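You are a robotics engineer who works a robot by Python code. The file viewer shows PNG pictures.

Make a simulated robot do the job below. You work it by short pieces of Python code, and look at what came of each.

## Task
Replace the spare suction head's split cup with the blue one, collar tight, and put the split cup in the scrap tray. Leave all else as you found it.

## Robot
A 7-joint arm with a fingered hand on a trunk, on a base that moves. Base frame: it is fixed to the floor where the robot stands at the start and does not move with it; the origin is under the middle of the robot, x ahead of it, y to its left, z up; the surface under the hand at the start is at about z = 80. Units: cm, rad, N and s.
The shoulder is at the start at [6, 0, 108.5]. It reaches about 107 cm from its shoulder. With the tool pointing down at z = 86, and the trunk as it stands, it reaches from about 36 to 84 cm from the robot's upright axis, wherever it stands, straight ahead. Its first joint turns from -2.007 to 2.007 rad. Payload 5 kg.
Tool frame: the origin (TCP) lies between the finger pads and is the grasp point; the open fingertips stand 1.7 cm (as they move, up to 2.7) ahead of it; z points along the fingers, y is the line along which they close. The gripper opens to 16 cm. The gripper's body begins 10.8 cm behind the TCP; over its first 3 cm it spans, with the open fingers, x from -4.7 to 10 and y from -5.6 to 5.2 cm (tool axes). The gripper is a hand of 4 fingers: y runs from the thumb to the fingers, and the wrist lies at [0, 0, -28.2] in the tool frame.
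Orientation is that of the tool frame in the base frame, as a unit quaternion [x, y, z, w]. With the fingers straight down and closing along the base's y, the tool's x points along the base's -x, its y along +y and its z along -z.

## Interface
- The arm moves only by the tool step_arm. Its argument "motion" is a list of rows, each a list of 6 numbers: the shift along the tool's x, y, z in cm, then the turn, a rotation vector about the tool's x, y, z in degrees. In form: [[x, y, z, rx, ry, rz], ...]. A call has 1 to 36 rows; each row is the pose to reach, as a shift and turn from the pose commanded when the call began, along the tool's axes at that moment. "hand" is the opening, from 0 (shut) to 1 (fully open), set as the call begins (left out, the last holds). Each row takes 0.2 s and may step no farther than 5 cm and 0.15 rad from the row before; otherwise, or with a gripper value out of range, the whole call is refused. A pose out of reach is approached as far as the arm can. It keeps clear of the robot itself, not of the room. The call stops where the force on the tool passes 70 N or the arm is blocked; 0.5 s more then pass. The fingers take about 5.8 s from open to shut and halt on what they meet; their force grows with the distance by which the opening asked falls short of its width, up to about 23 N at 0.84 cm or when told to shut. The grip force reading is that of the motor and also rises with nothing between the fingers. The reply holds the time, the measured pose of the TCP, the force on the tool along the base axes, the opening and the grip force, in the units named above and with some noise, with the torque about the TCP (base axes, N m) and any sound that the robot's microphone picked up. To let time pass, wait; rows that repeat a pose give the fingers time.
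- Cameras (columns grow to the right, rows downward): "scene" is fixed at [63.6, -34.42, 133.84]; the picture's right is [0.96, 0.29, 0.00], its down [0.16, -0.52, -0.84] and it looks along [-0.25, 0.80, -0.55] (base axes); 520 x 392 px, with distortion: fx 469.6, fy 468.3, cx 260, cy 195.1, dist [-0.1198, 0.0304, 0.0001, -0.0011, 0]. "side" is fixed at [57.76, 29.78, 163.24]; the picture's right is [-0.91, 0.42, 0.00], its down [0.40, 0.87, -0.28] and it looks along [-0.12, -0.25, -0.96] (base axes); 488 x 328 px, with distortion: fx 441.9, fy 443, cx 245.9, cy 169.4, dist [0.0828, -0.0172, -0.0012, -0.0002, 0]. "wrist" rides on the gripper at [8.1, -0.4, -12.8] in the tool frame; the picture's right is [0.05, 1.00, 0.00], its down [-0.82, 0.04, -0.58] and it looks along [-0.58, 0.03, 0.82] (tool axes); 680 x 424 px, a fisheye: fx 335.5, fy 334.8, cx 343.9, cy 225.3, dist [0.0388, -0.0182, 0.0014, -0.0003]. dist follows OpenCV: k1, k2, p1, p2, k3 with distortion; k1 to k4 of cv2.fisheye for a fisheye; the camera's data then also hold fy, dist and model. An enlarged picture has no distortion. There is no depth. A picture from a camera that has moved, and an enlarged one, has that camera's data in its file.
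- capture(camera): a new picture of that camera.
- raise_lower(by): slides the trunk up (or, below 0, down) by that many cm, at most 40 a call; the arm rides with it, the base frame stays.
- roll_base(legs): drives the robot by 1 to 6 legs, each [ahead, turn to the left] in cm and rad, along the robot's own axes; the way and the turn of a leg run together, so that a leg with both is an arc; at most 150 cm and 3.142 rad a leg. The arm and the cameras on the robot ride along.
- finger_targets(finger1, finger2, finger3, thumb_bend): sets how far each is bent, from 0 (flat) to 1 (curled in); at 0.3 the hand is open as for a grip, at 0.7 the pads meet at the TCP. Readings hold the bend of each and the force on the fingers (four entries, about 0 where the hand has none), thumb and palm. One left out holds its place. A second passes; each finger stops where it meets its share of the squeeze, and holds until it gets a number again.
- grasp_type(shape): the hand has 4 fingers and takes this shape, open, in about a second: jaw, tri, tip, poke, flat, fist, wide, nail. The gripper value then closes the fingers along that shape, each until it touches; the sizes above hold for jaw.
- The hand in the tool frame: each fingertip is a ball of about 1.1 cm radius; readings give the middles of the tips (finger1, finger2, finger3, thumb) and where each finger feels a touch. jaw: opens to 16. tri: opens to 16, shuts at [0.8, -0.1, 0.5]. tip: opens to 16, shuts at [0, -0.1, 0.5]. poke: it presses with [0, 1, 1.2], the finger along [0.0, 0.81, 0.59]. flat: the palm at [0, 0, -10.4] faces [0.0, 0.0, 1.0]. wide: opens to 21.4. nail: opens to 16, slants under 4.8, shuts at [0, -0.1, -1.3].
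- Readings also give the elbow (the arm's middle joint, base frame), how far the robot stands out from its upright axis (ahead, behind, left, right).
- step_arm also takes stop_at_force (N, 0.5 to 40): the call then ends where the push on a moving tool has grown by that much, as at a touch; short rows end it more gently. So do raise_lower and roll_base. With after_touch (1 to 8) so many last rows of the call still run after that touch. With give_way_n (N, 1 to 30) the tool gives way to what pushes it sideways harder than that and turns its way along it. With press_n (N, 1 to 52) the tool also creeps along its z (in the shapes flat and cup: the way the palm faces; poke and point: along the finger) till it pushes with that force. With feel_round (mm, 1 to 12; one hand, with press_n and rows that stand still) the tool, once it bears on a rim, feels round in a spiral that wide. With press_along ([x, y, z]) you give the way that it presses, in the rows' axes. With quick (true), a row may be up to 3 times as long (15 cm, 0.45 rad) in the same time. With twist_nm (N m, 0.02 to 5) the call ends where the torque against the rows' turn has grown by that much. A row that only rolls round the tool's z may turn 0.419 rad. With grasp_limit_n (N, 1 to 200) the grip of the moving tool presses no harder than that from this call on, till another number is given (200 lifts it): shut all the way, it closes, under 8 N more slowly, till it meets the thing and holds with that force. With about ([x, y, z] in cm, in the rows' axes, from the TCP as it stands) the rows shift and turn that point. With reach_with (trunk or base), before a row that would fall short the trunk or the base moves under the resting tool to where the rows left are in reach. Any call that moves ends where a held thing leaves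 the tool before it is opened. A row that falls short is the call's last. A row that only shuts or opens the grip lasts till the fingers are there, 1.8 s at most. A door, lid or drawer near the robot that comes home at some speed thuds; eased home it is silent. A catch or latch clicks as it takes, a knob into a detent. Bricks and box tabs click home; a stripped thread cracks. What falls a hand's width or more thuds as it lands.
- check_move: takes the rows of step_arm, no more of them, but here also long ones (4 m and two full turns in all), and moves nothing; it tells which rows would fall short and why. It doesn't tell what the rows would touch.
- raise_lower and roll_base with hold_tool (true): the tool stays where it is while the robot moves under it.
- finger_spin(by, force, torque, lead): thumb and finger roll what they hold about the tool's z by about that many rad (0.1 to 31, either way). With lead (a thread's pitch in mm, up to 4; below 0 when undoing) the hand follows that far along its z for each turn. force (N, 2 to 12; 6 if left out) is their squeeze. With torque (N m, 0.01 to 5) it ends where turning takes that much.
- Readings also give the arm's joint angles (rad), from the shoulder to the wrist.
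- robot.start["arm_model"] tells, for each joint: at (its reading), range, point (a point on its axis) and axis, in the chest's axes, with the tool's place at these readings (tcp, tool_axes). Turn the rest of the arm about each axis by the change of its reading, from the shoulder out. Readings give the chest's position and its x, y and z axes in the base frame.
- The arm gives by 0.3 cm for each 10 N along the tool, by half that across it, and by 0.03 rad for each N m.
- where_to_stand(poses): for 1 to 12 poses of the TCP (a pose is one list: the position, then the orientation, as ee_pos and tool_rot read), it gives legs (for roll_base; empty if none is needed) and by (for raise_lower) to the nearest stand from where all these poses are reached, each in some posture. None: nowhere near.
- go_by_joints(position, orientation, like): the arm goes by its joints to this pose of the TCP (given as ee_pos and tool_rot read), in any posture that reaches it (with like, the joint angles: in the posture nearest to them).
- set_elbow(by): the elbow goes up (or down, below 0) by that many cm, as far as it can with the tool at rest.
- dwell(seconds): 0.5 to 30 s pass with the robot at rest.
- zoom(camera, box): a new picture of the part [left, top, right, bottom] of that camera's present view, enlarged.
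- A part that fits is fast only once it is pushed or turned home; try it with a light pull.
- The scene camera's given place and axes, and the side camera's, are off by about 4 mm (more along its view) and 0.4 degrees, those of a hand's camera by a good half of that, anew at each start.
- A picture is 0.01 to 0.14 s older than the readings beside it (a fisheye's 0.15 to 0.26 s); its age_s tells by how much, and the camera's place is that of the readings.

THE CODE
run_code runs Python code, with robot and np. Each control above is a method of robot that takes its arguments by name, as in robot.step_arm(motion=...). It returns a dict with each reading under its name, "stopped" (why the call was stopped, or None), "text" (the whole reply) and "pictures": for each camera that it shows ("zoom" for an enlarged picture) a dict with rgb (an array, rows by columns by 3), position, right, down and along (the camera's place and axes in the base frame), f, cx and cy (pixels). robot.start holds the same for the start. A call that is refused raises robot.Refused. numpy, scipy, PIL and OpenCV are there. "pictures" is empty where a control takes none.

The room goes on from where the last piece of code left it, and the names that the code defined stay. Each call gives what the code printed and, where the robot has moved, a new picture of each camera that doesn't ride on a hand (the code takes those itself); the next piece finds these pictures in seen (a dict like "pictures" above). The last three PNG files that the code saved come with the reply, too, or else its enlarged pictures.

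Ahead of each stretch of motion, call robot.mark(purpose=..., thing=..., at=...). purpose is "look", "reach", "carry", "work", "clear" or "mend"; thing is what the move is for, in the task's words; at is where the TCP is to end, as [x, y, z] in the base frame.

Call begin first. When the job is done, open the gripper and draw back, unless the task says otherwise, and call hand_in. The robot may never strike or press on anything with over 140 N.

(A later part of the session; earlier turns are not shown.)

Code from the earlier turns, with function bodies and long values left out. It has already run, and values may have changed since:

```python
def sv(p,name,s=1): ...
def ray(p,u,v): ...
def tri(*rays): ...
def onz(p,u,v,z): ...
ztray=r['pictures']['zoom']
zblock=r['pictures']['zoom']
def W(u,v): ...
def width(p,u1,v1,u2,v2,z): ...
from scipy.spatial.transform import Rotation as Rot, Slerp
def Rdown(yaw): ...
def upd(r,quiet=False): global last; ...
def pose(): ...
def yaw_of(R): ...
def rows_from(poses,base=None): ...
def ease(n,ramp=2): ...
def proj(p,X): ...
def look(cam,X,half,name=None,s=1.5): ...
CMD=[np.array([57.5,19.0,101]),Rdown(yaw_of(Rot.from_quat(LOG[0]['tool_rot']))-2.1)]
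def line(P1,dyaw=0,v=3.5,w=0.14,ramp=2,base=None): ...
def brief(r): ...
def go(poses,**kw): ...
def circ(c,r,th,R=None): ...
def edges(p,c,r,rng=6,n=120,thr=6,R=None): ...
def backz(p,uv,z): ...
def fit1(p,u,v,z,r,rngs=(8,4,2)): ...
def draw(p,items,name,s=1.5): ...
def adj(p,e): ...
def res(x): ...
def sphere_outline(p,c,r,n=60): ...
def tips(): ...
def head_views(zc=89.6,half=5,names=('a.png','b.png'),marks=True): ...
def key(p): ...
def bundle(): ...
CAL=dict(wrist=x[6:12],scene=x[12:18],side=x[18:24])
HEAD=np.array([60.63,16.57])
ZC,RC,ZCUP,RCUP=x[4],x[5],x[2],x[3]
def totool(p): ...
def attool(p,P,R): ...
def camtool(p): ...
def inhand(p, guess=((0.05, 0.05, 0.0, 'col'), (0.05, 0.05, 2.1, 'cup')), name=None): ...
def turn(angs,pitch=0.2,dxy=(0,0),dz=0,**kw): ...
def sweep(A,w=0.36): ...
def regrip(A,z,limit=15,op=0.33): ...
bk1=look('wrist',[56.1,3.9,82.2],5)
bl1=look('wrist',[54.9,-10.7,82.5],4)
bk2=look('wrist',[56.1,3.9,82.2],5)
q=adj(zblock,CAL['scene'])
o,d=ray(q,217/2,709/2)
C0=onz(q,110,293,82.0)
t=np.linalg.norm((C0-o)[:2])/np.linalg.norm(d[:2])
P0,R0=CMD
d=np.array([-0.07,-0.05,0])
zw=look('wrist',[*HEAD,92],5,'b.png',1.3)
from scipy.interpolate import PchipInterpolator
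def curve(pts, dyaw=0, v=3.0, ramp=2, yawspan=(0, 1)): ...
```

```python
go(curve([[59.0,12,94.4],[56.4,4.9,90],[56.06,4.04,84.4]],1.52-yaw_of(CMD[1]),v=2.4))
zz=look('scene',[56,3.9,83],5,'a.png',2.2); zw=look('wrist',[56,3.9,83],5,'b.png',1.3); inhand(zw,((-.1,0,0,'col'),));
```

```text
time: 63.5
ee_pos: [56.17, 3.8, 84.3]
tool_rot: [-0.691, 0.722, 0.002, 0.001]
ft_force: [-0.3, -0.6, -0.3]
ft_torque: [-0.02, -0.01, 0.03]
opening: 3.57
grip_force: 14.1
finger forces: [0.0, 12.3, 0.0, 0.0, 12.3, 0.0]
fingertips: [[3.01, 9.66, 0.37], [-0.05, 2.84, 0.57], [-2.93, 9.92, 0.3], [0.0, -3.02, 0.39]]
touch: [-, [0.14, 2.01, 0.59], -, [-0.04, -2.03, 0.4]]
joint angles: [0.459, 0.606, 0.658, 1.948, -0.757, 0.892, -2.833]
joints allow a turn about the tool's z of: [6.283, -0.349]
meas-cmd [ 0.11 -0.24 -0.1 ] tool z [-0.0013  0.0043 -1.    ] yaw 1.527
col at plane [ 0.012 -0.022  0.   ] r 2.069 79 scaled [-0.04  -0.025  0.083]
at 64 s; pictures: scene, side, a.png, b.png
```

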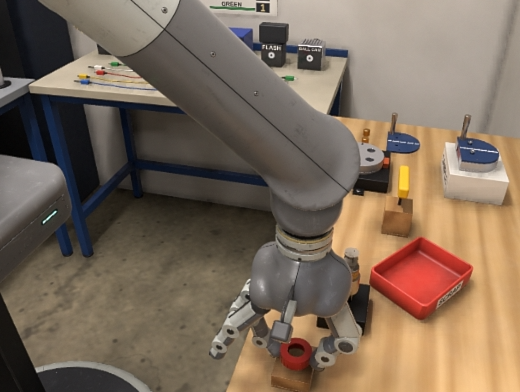

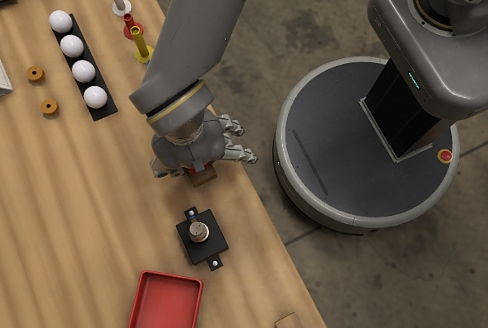

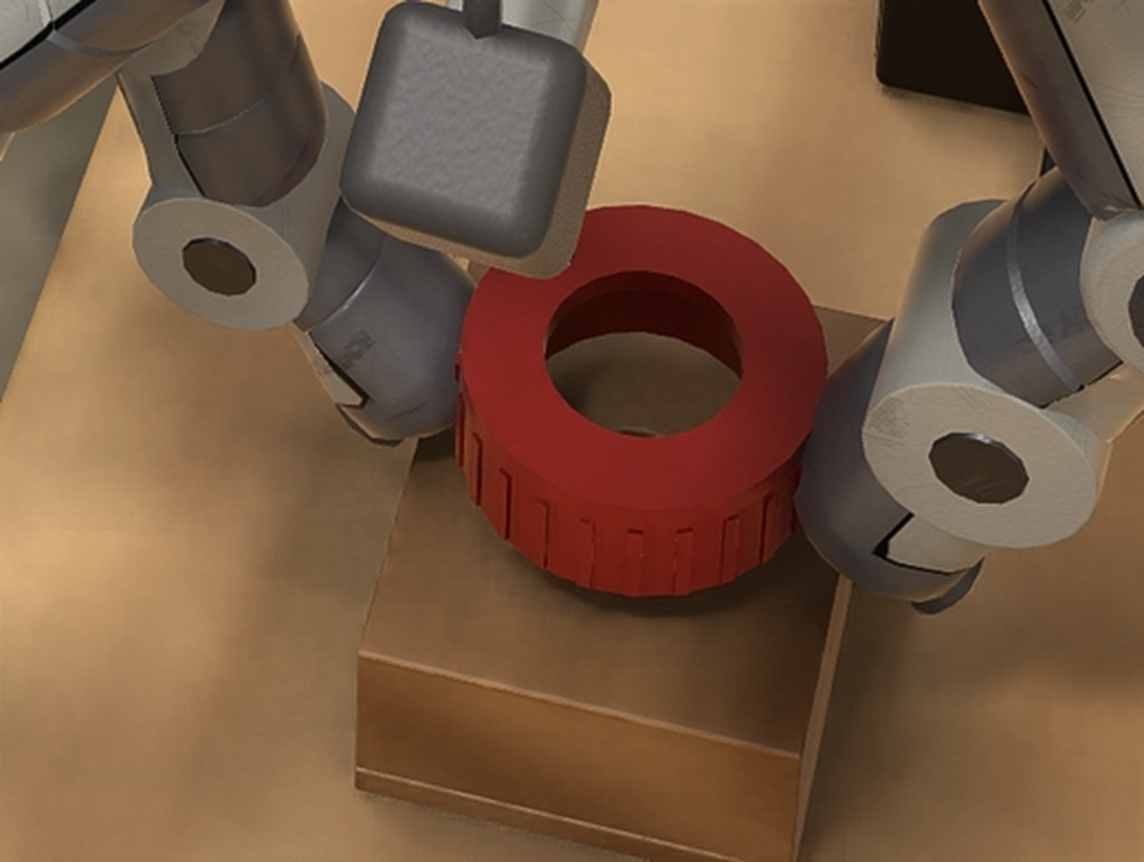

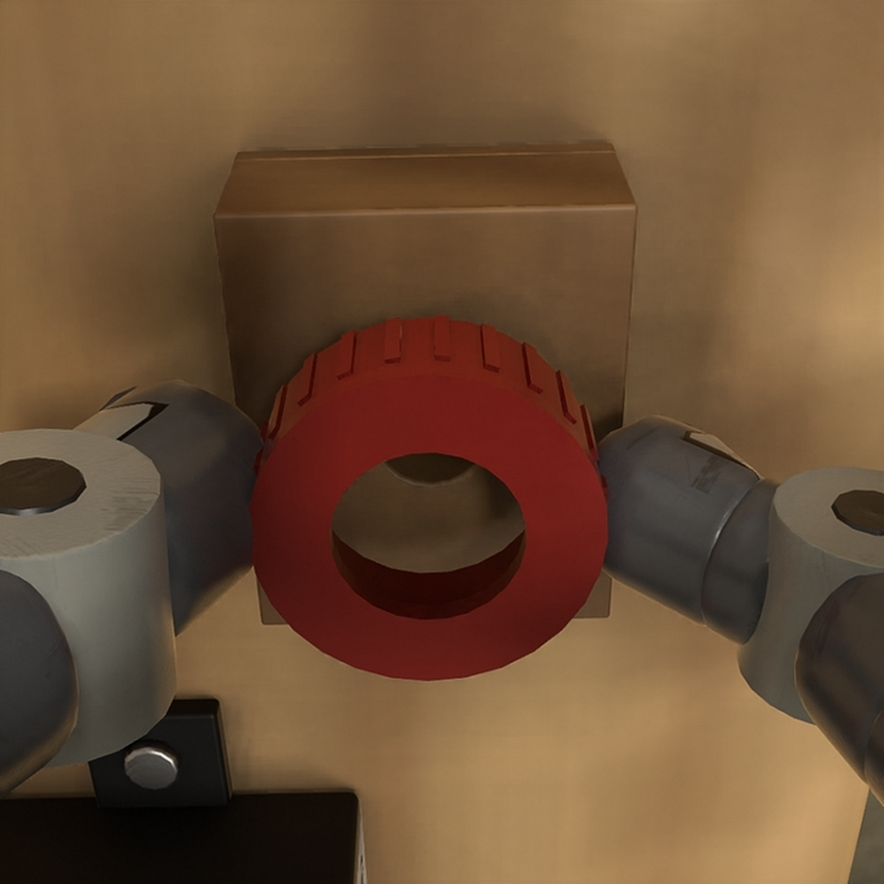

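```python
q=adj(attool(zw,np.zeros(3),Rdown(0)),CAL['wrist'])
for z in (-2.2,-2.4):
    C=np.array([onz(q,u/1.3,v/1.3,z) for u,v in ((215,217),(637,205),(610,617),(262,624))]); print(z,C.mean(0),np.linalg.norm(C-np.roll(C,1,0),axis=1))
sidehead=look('side',[*HEAD,90],4)
P0,R0=CMD; BLK=(P0.copy(),R0)
go([(P0+[0,0,-z],R0) for z in (0.2,0.4,0.55,0.65,0.75,0.85,0.95,1.05,1.15)],stop_at_force=2.5)
zz=look('scene',[56,3.9,83],5,'a.png',2.2); zw=look('wrist',[56,3.9,83],5,'b.png',1.3); inhand(zw,((-.1,0,0,'col'),));
```

```text
-2.2 [-0.1508  0.0188 -2.2   ] [5.8237 4.8696 5.8534 4.908 ]
-2.4 [-0.0447  0.0246 -2.4   ] [5.9017 4.9348 5.9317 4.9737]
time: 64.8
ee_pos: [55.98, 3.85, 84.07]
tool_rot: [-0.691, 0.722, 0.002, 0.001]
ft_force: [-0.3, -0.4, 0.6]
ft_torque: [0.02, 0.04, 0.03]
opening: 3.59
grip_force: 14.0
finger forces: [0.1, 14.2, 0.1, 0.0, 12.8, 0.1]
fingertips: [[3.01, 9.66, 0.37], [-0.05, 2.84, 0.57], [-2.93, 9.92, 0.3], [0.0, -3.02, 0.39]]
touch: [-, [0.12, 2.09, 0.75], -, [-0.12, -2.03, 0.36]]
joint angles: [0.456, 0.611, 0.654, 1.948, -0.761, 0.887, -2.827]
joints allow a turn about the tool's z of: [6.283, -0.349]
stopped in row 4: the force on the tool changed by as much as was asked; the commanded pose now lies on the row's line, as far along as the tool got
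STOPPED/RESET stopped in row 4: the force on the tool changed by as much as was asked; the commanded pose now lies on the row's line, as far along as the tool got
meas-cmd [0. 0. 0.] tool z [-0.0013  0.0043 -1.    ] yaw 1.527
col at plane [ 0.023 -0.03   0.   ] r 2.071 80 scaled [-0.036 -0.033  0.093]
at 65 s; pictures: scene, side, a.png, b.png
```

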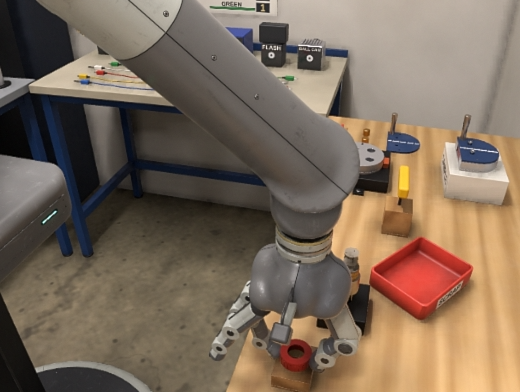

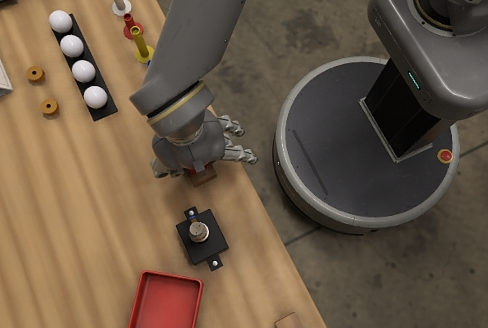

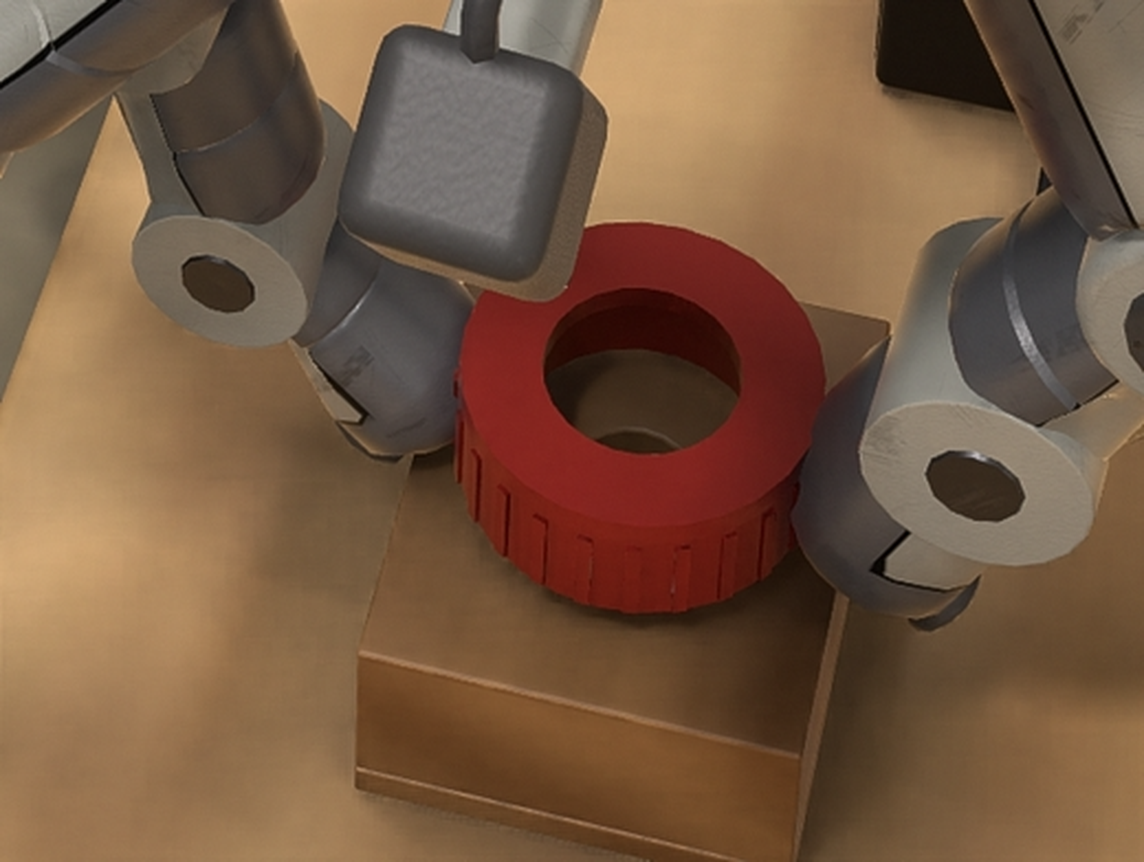

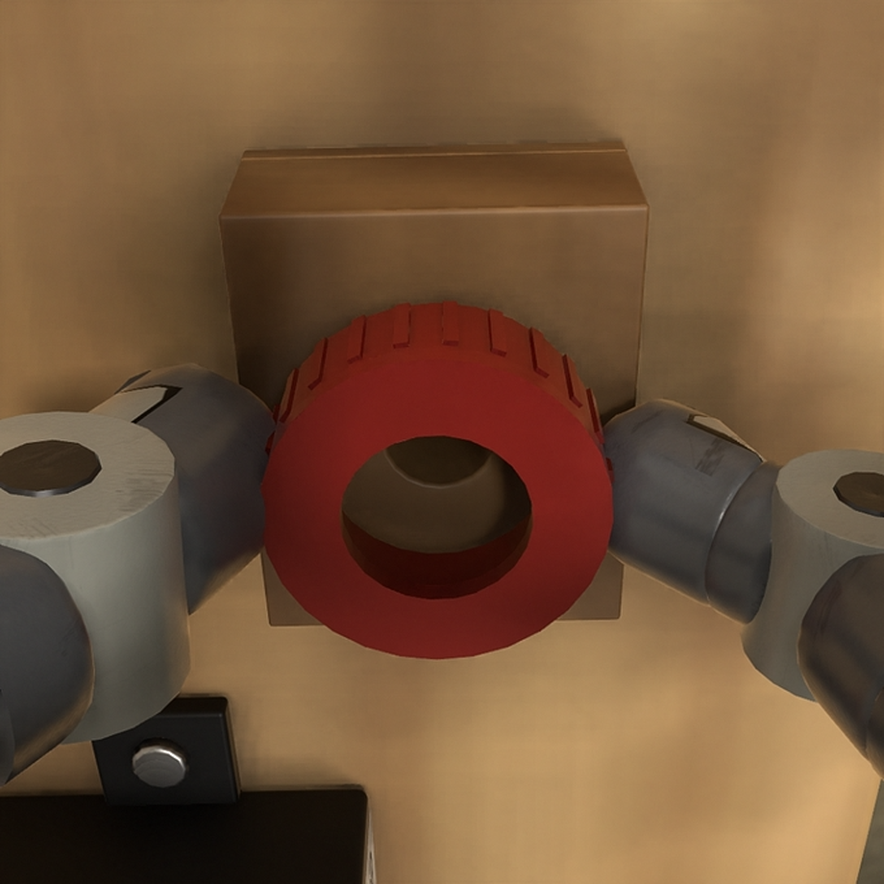

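```python
q=adj(attool(zw,np.zeros(3),Rdown(0)),CAL['wrist'])
for z in (-2.0,-2.2):
    C=np.array([onz(q,u/1.3,v/1.3,z) for u,v in ((220,217),(649,205),(620,619),(269,625))]); print(z,C.mean(0),np.linalg.norm(C-np.roll(C,1,0),axis=1))
a=look('scene',[53.4,3.9,82.3],2.5,'a.png',2.2)
a=look('side',[56,3.9,82.3],5,'b.png',2.2)
a=look('wrist',[53.4,3.9,82.3],2.5,'c.png',1.2)
q=adj(zz,CAL['scene'])
for z in (84.0,84.2):
    a=fit1(q,642/2.2,372/2.2,z,RC); print(a[0],a[1],len(a[2]))
```

```text
-2.0 [ 0.0198  0.0182 -2.    ] [5.9789 5.0078 6.0258 5.0401]
-2.2 [ 0.1296  0.024  -2.2   ] [6.06   5.0758 6.1076 5.1085]
[56.0376  3.872  84.    ] 2.058314714228164 89
[56.0663  3.7173 84.2   ] 2.050066047529444 87
at 65 s; pictures: a.png, b.png, c.png
```

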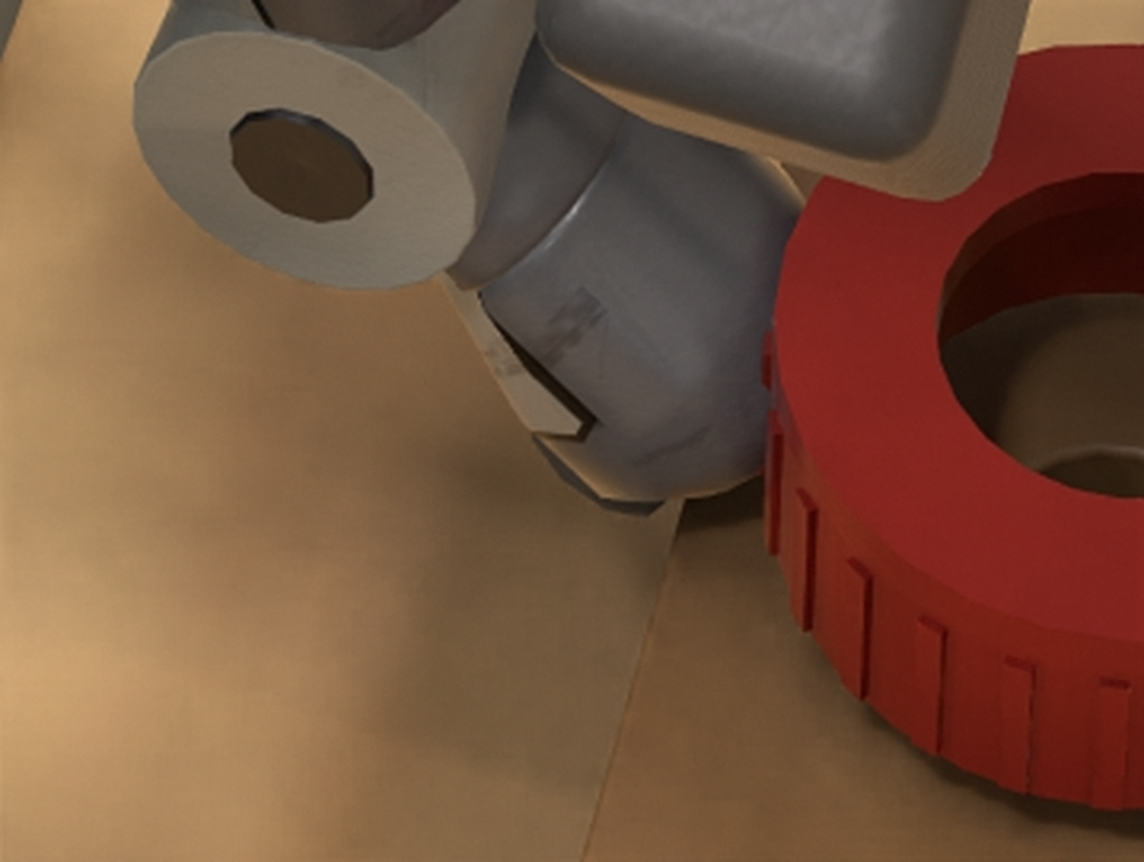

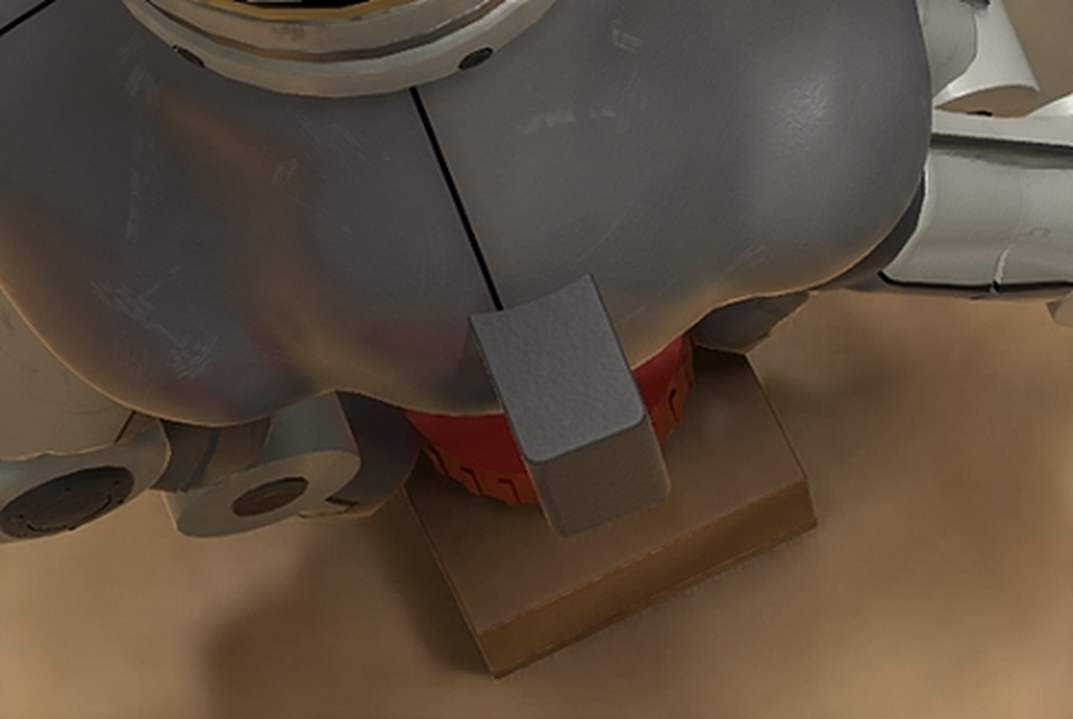

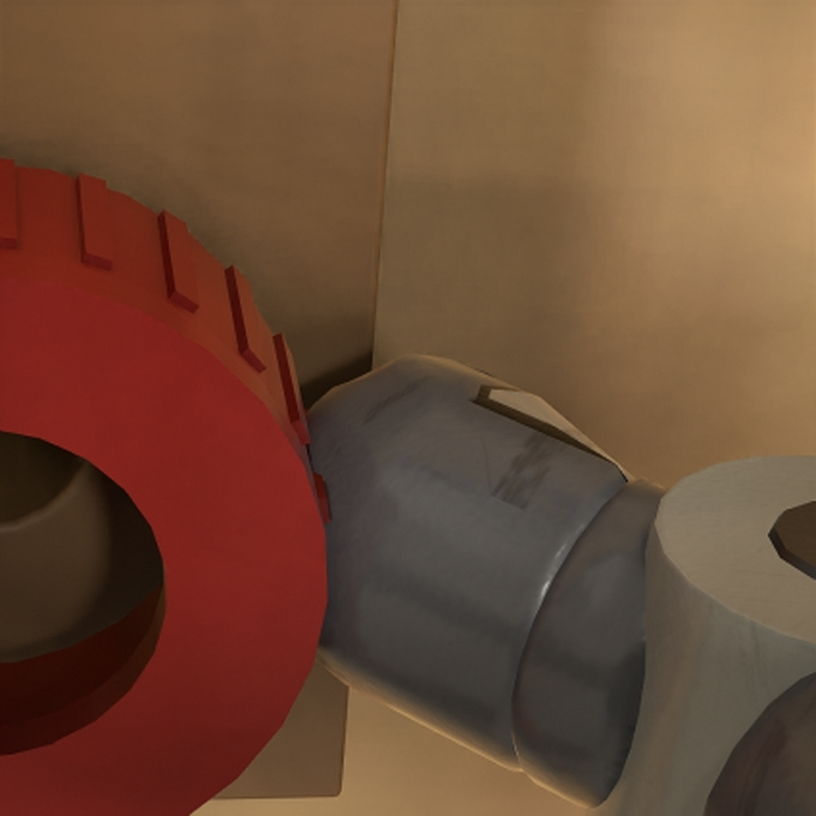

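```python
BIAS=np.array([-0.03,-0.18,-0.07])
def go(poses,**kw):
    base=tuple(CMD)
    r=robot.step_arm(motion=rows_from(poses,base),**kw); upd(r)
    P,R=pose()
    if r['stopped']:
        best=None; al=[base]+list(poses)
        for (Pa,Ra),(Pb,Rb) in zip(al[:-1],al[1:]):
            for t in np.linspace(0,1,41):
                Pt=np.array(Pa)+(np.array(Pb)-Pa)*t; Rt=Ra*Rot.from_rotvec((Ra.inv()*Rb).as_rotvec()*t)
                c=np.linalg.norm(Pt+BIAS-P)**2+(30*(Rt.inv()*R).magnitude())**2
                if best is None or c<best[0]: best=(c,Pt,Rt)
        CMD[0],CMD[1]=best[1:]
    else: CMD[0],CMD[1]=np.array(poses[-1][0],float),poses[-1][1]
    print('cmd',np.round(CMD[0],2),'meas-cmd',np.round(P-CMD[0],2),'tool z',np.round(R.apply([0,0,1]),4),'yaw',round(yaw_of(R),3))
    return r
CMD[0]=BLK[0]+[0,0,-0.5]; CMD[1]=BLK[1]
P0,R0=CMD
go([(P0+[dx,0,-z],R0) for dx,z in ((-0.17,-0.02),(-0.3,0.0),(-0.3,0.15),(-0.3,0.28),(-0.3,0.38),(-0.3,0.48),(-0.3,0.58),(-0.3,0.68))],stop_at_force=2.5)
zz=look('scene',[56,3.9,83],5,'a.png',2.2); zw=look('wrist',[56,3.9,83],5,'b.png',1.3); inhand(zw,((-.1,0,0,'col'),));
q=adj(zz,CAL['scene'])
for z in (83.5,83.7):
    a=fit1(q,*proj(q,[55.74,3.87,83.6])[0],z,RC,(12,6,3,2)); print(a[0],a[1],len(a[2]))
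```

```text
time: 66.4
ee_pos: [55.78, 3.84, 83.96]
tool_rot: [-0.688, 0.725, 0.0, 0.001]
ft_force: [-1.0, 0.3, 0.4]
ft_torque: [-0.02, -0.02, -0.01]
opening: 3.59
grip_force: 14.1
finger forces: [0.1, 13.4, 0.0, 0.0, 15.4, 0.1]
fingertips: [[3.01, 9.66, 0.37], [-0.05, 2.84, 0.57], [-2.93, 9.92, 0.3], [0.0, -3.02, 0.39]]
touch: [-, [0.08, 2.02, 0.68], -, [-0.13, -2.05, 0.52]]
joint angles: [0.457, 0.607, 0.653, 1.958, -0.759, 0.874, -2.813]
joints allow a turn about the tool's z of: [6.283, -0.349]
stopped in row 6: the force on the tool changed by as much as was asked; the commanded pose now lies on the row's line, as far along as the tool got
cmd [55.83  4.04 83.91] meas-cmd [-0.05 -0.2   0.05] tool z [ 0.0015  0.0014 -1.    ] yaw 1.518
col at plane [ 0.028 -0.016  0.   ] r 2.073 81 scaled [-0.038 -0.019  0.103]
[55.707   4.0926 83.5   ] 2.0742341475903947 82
[55.7372  3.938  83.7   ] 2.065737067548805 82
at 66 s; pictures: scene, side, a.png, b.png
```

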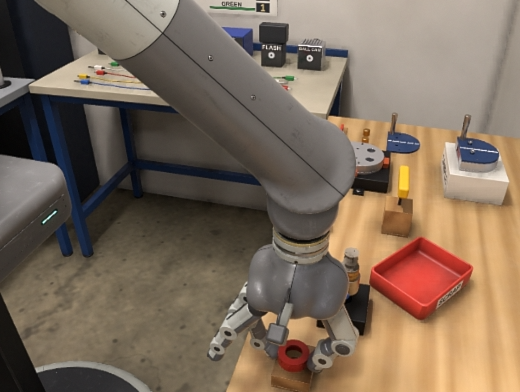

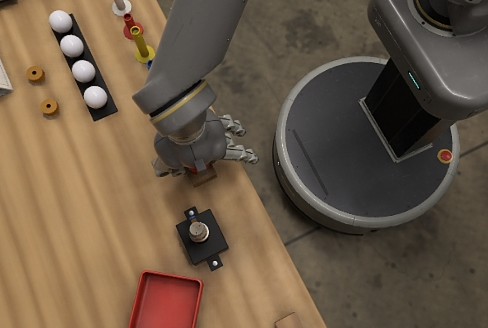

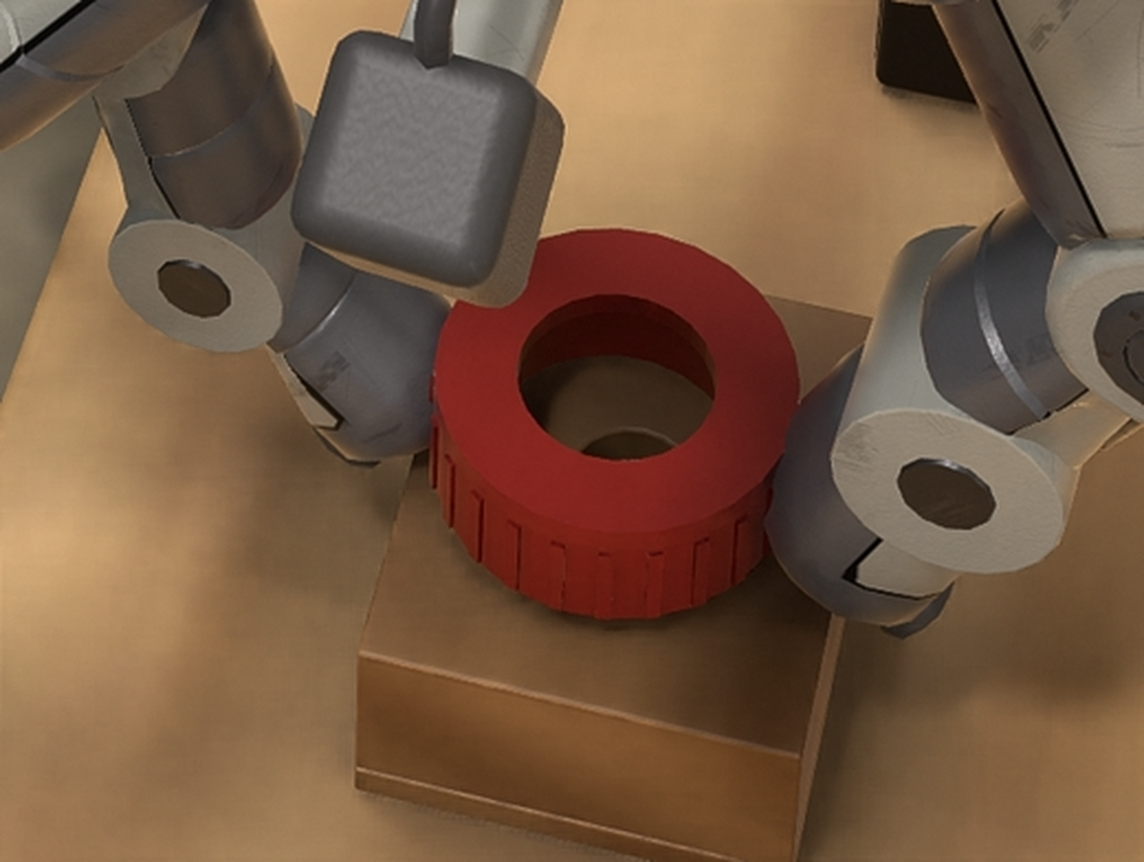

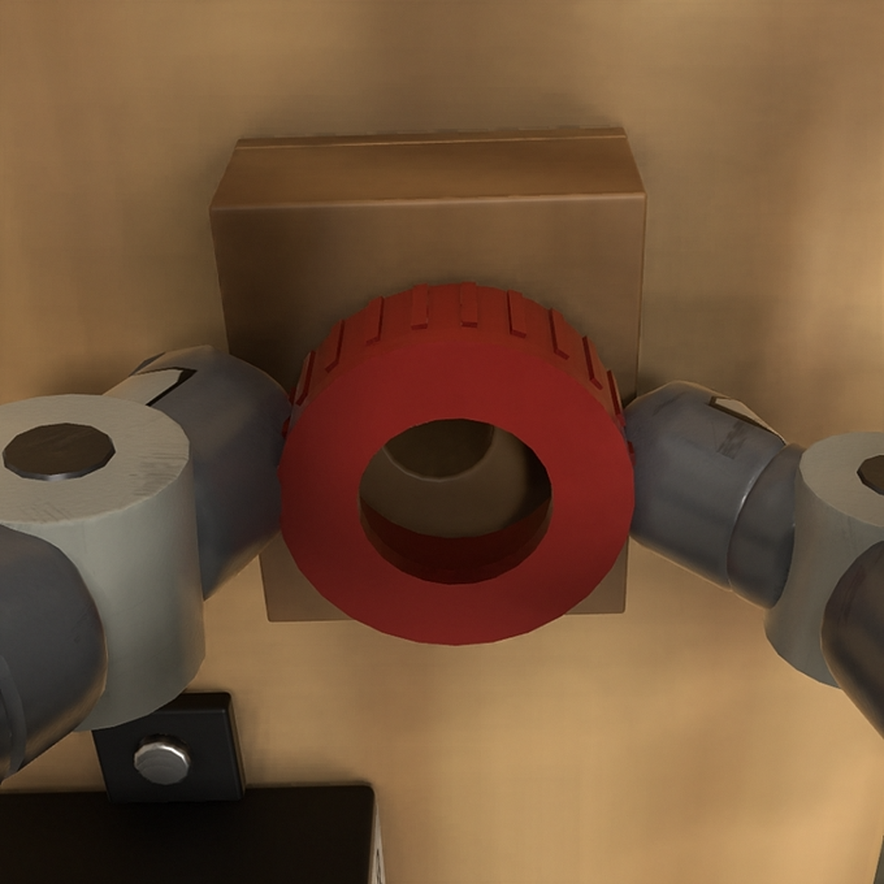

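```python
CMD[0]=np.array([55.76,4.04,83.72])
robot.mark(purpose='clear',thing='collar',at=[55.75,3.9,87])
P0,R0=CMD
go([(P0,R0)]+[(P0+[0,0,z],R0) for z in (0.5,1.6,3.2)],hand=0.33)
zz=look('scene',[56,3.9,83],5,'a.png',2.2); zw=look('wrist',[56,3.9,83],5,'b.png',1.3); inhand(zw,((-.1,0,-3.4,'col'),));
q=adj(zz,CAL['scene']); a=fit1(q,*proj(q,[55.74,3.87,83.5])[0],83.5,RC,(12,6,3,2)); print(a[0],a[1],len(a[2]))
```

```text
time: 68.5
ee_pos: [55.76, 3.89, 87.1]
tool_rot: [-0.689, 0.725, 0.0, 0.001]
ft_force: [0.0, -1.1, 0.1]
ft_torque: [-0.01, -0.01, 0.02]
opening: 5.31
grip_force: 0.2
finger forces: [0.0, 0.0, 0.0, 0.1, 0.1, 0.0]
fingertips: [[3.0, 12.4, -1.37], [-0.01, 3.68, 0.63], [-2.99, 12.09, -1.15], [0.01, -3.91, 0.38]]
joint angles: [0.489, 0.552, 0.691, 1.948, -0.728, 0.944, -2.873]
joints allow a turn about the tool's z of: [6.283, -0.349]
cmd [55.76  4.04 86.92] meas-cmd [ 0.   -0.15  0.18] tool z [ 0.0014  0.0014 -1.    ] yaw 1.52
col at plane [ 0.011 -0.033 -3.4  ] r 2.072 89 scaled [-0.051 -0.036 -3.277]
[55.7469  3.8745 83.5   ] 2.0567234360415902 107
at 68 s; pictures: scene, side, a.png, b.png
```

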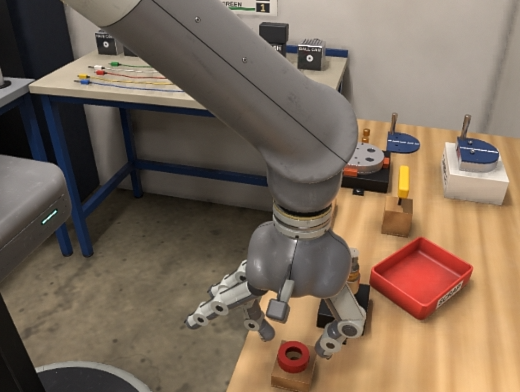

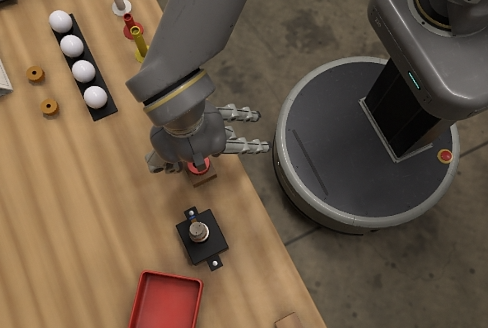

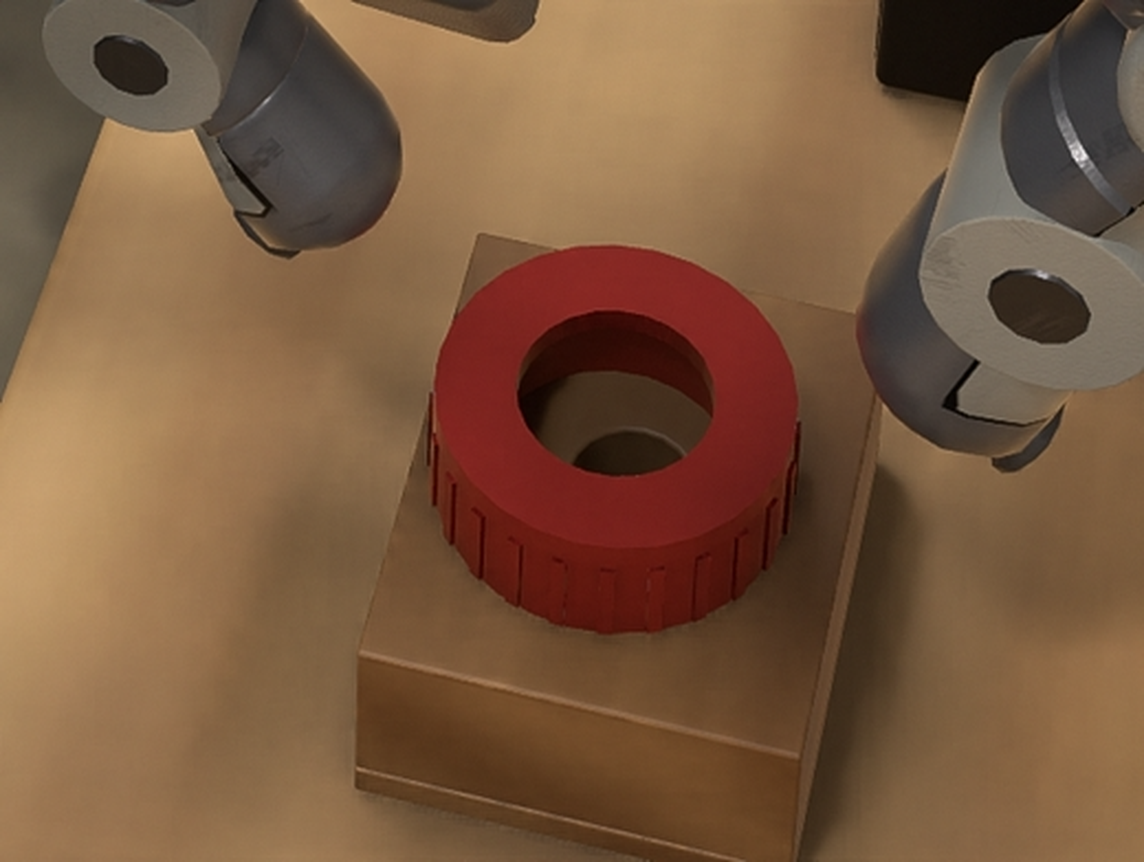

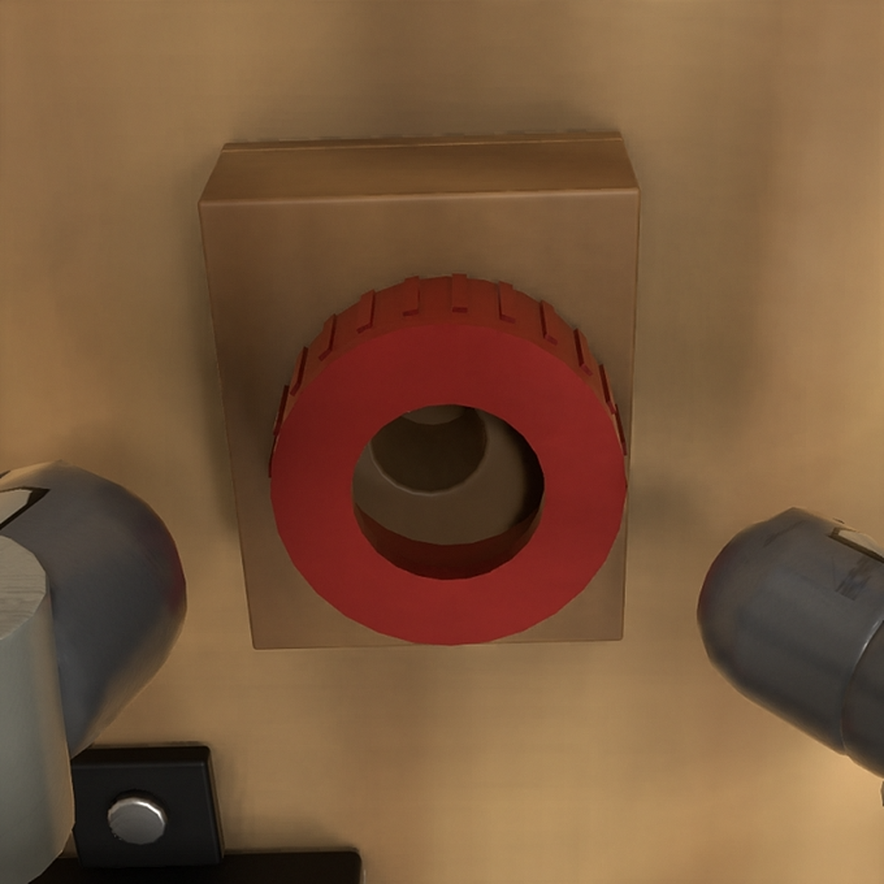

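```python
COLP=np.array([55.78,4.02,83.64])
robot.mark(purpose='reach',thing='split cup',at=[60.62,16.56,91.7])
go(curve([[57.0,7.5,92.5],[60.45,14.6,94.0],[60.64,16.72,91.75]],0.0,v=2.4),hand=0.24)
zz=look('scene',[*HEAD,90.5],4.5,'a.png',2.2); zw=look('wrist',[*HEAD,91],4.5,'b.png',1.3); inhand(zw,((-.1,0,0,'cup'),));
```

```text
time: 71.0
ee_pos: [60.67, 16.46, 91.85]
tool_rot: [-0.688, 0.725, 0.001, 0.0]
ft_force: [0.5, 0.9, -0.3]
ft_torque: [0.02, 0.0, -0.01]
opening: 3.9
grip_force: 0.1
finger forces: [0.1, 0.0, 0.1, 0.0, 0.0, 0.0]
fingertips: [[2.91, 12.35, -1.51], [0.02, 3.09, 0.74], [-3.0, 12.46, -1.43], [0.0, -3.17, 0.44]]
joint angles: [0.22, 0.634, 0.702, 1.669, -0.792, 1.192, -2.78]
joints allow a turn about the tool's z of: [6.283, -0.349]
cmd [60.64 16.72 91.75] meas-cmd [ 0.03 -0.26  0.1 ] tool z [-0.0014  0.0015 -1.    ] yaw 1.518
cup at plane [-0.222 -0.082  0.   ] r 1.044 117 scaled [-0.053 -0.075 -0.274]
at 71 s; pictures: scene, side, a.png, b.png
```

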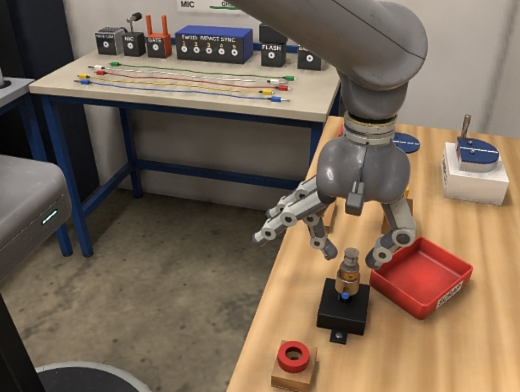

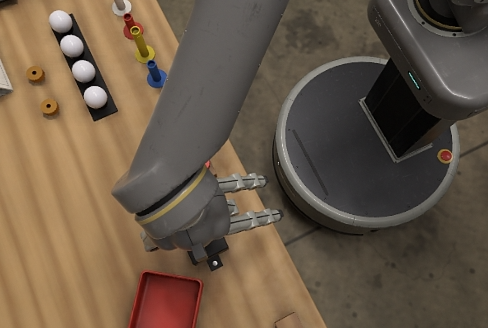

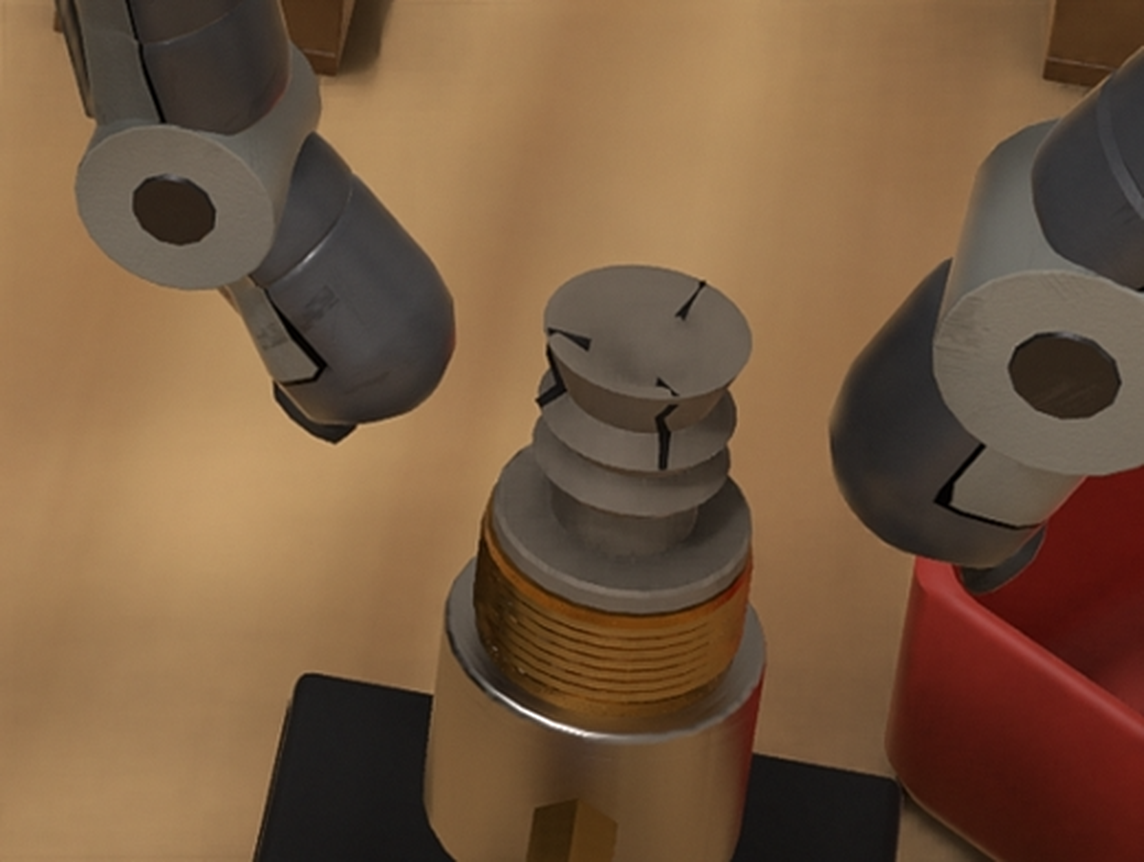

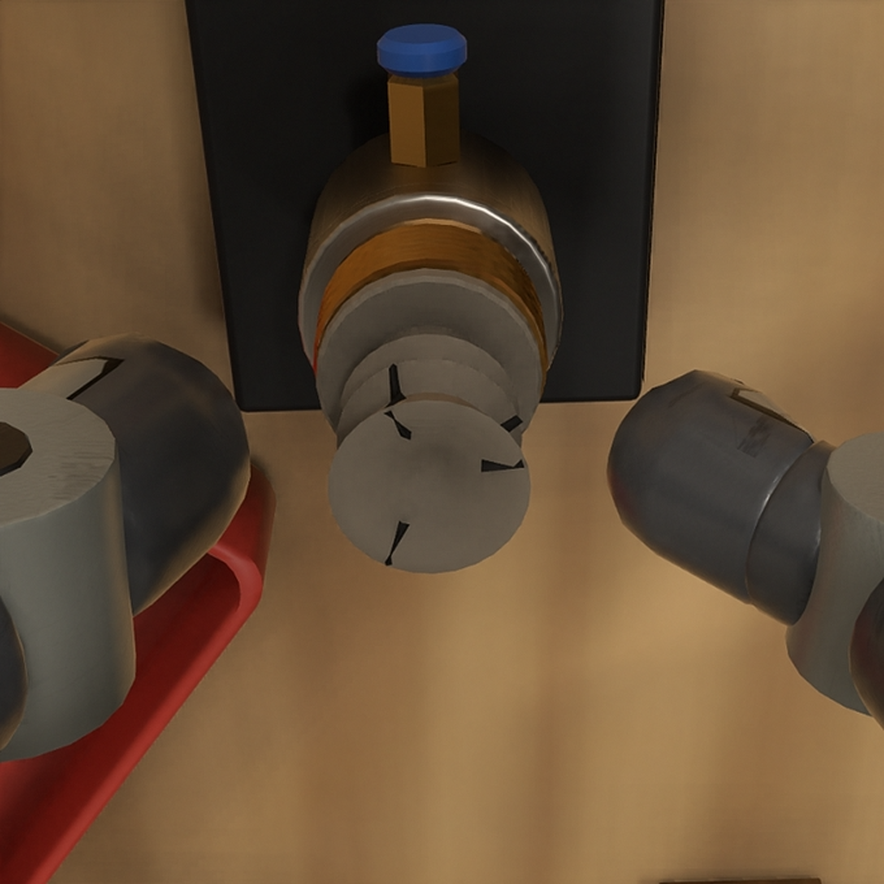

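```python
CMD[0]=CMD[0]+[0,0,0.25]; COLP+= [0,0,0.25]
P0,R0=CMD
go([(P0+[0.06,0,-0.38],R0)]*5,hand=0.0,grasp_limit_n=9)
zz=look('scene',[*HEAD,90.5],4.5,'a.png',2.2); zw=look('wrist',[*HEAD,91],4.5,'b.png',1.3); inhand(zw,((-.1,0,0,'cup'),)); seat_scene,seat_wrist=zz,zw; SEAT=tuple(CMD)
```

```text
time: 72.4
ee_pos: [60.61, 16.39, 91.54]
tool_rot: [-0.688, 0.725, 0.001, 0.0]
ft_force: [0.4, 1.1, 0.0]
mean force: [-0.32, 0.05, -0.06]
ft_torque: [-0.02, 0.01, 0.01]
opening: 1.63
grip_force: 9.0
finger forces: [0.1, 7.8, 0.0, 0.0, 7.4, 0.0]
fingertips: [[3.05, 11.92, -1.0], [-0.08, 1.77, 0.6], [-2.99, 11.85, -1.07], [-0.01, -2.08, 0.37]]
touch: [-, [0.08, 0.94, 0.62], -, [-0.06, -1.06, 0.45]]
joint angles: [0.22, 0.639, 0.7, 1.672, -0.792, 1.182, -2.773]
joints allow a turn about the tool's z of: [6.283, -0.349]
cmd [60.7  16.72 91.62] meas-cmd [-0.09 -0.33 -0.08] tool z [-0.0014  0.0015 -1.    ] yaw 1.518
cup at plane [ 0.105 -0.103  0.   ] r 1.086 118 scaled [-0.041 -0.108  0.228]
at 72 s; pictures: scene, side, a.png, b.png
```

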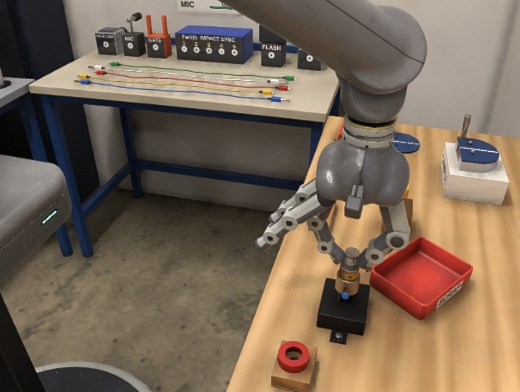

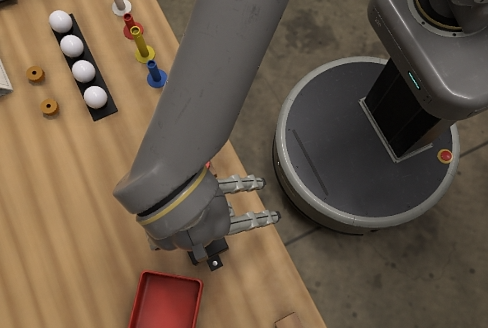

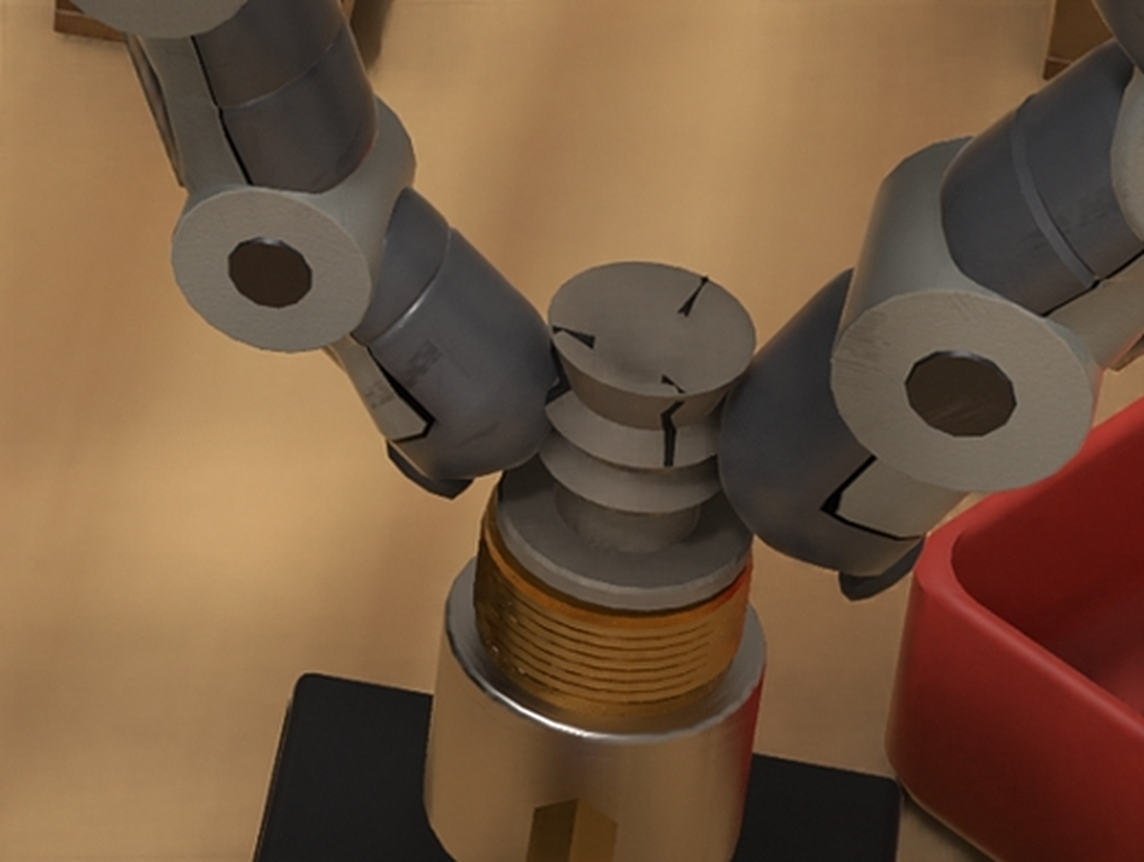

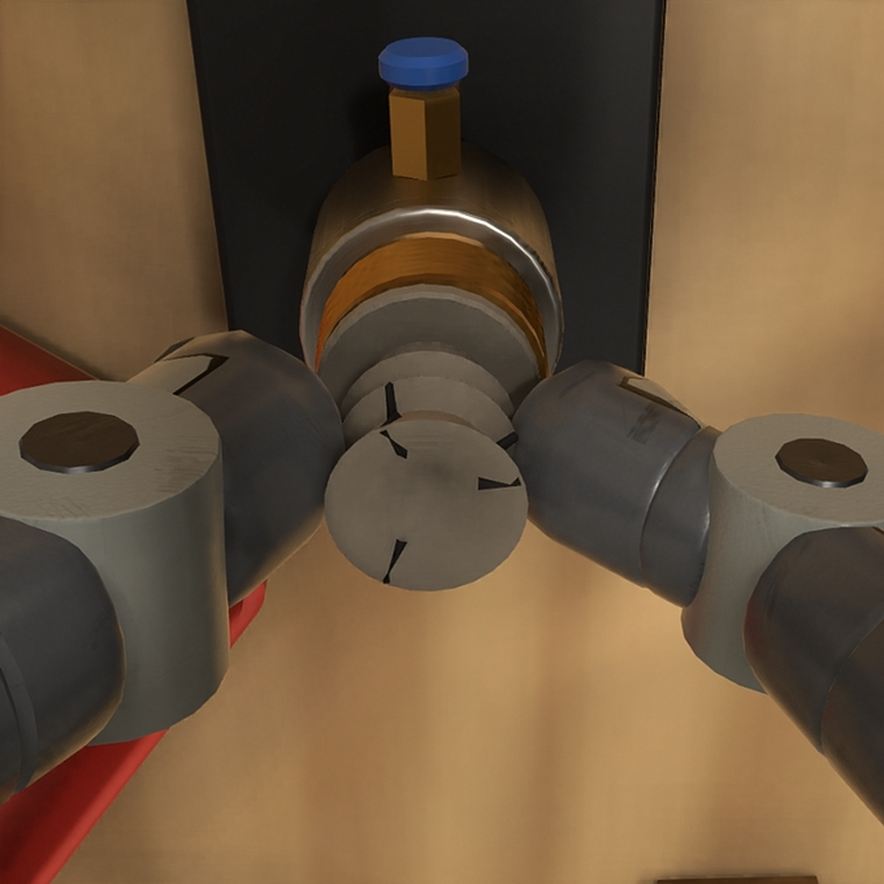

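```python
robot.mark(purpose='carry',thing='split cup',at=[71.5,27,84.0])
P0,R0=CMD
go([(P0+[0,0,z],R0) for z in (0.2,0.6,1.2,1.9,2.6,3.1)])
zz=look('scene',[*HEAD,91.5],4.5,'a.png',2.2); zw=look('wrist',[*HEAD,92],4.5,'b.png',1.3); inhand(zw,((-.1,0,0.2,'cup'),)); out_scene,out_wrist=zz,zw
q=adj(ztray,CAL['scene'])
C=np.array([onz(q,u/2,v/2,82.5) for u,v in ((150,320),(517,88),(908,315),(550,598))]); print(C,C.mean(0))
```

```text
time: 73.9
ee_pos: [60.63, 16.55, 94.78]
tool_rot: [-0.688, 0.725, 0.0, 0.001]
ft_force: [0.2, 0.6, -0.2]
ft_torque: [0.02, -0.04, -0.01]
opening: 1.63
grip_force: 8.6
finger forces: [0.1, 8.2, 0.1, 0.0, 7.9, 0.0]
fingertips: [[2.98, 9.37, 0.49], [-0.08, 1.77, 0.6], [-3.01, 9.37, 0.38], [-0.01, -2.08, 0.37]]
touch: [-, [0.11, 0.86, 0.59], -, [-0.12, -1.11, 0.37]]
joint angles: [0.23, 0.599, 0.716, 1.644, -0.782, 1.251, -2.822]
joints allow a turn about the tool's z of: [6.283, -0.349]
cmd [60.7  16.72 94.72] meas-cmd [-0.07 -0.17  0.06] tool z [ 0.0015  0.0014 -1.    ] yaw 1.518
cup at plane [ 0.019 -0.12   0.2  ] r 1.074 117 scaled [-0.038 -0.122  0.288]
[[63.7533 24.3274 82.5   ]
 [71.5529 35.4603 82.5   ]
 [80.1161 29.4481 82.5   ]
 [72.4425 18.227  82.5   ]] [71.9662 26.8657 82.5   ]
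at 74 s; pictures: scene, side, a.png, b.png
```

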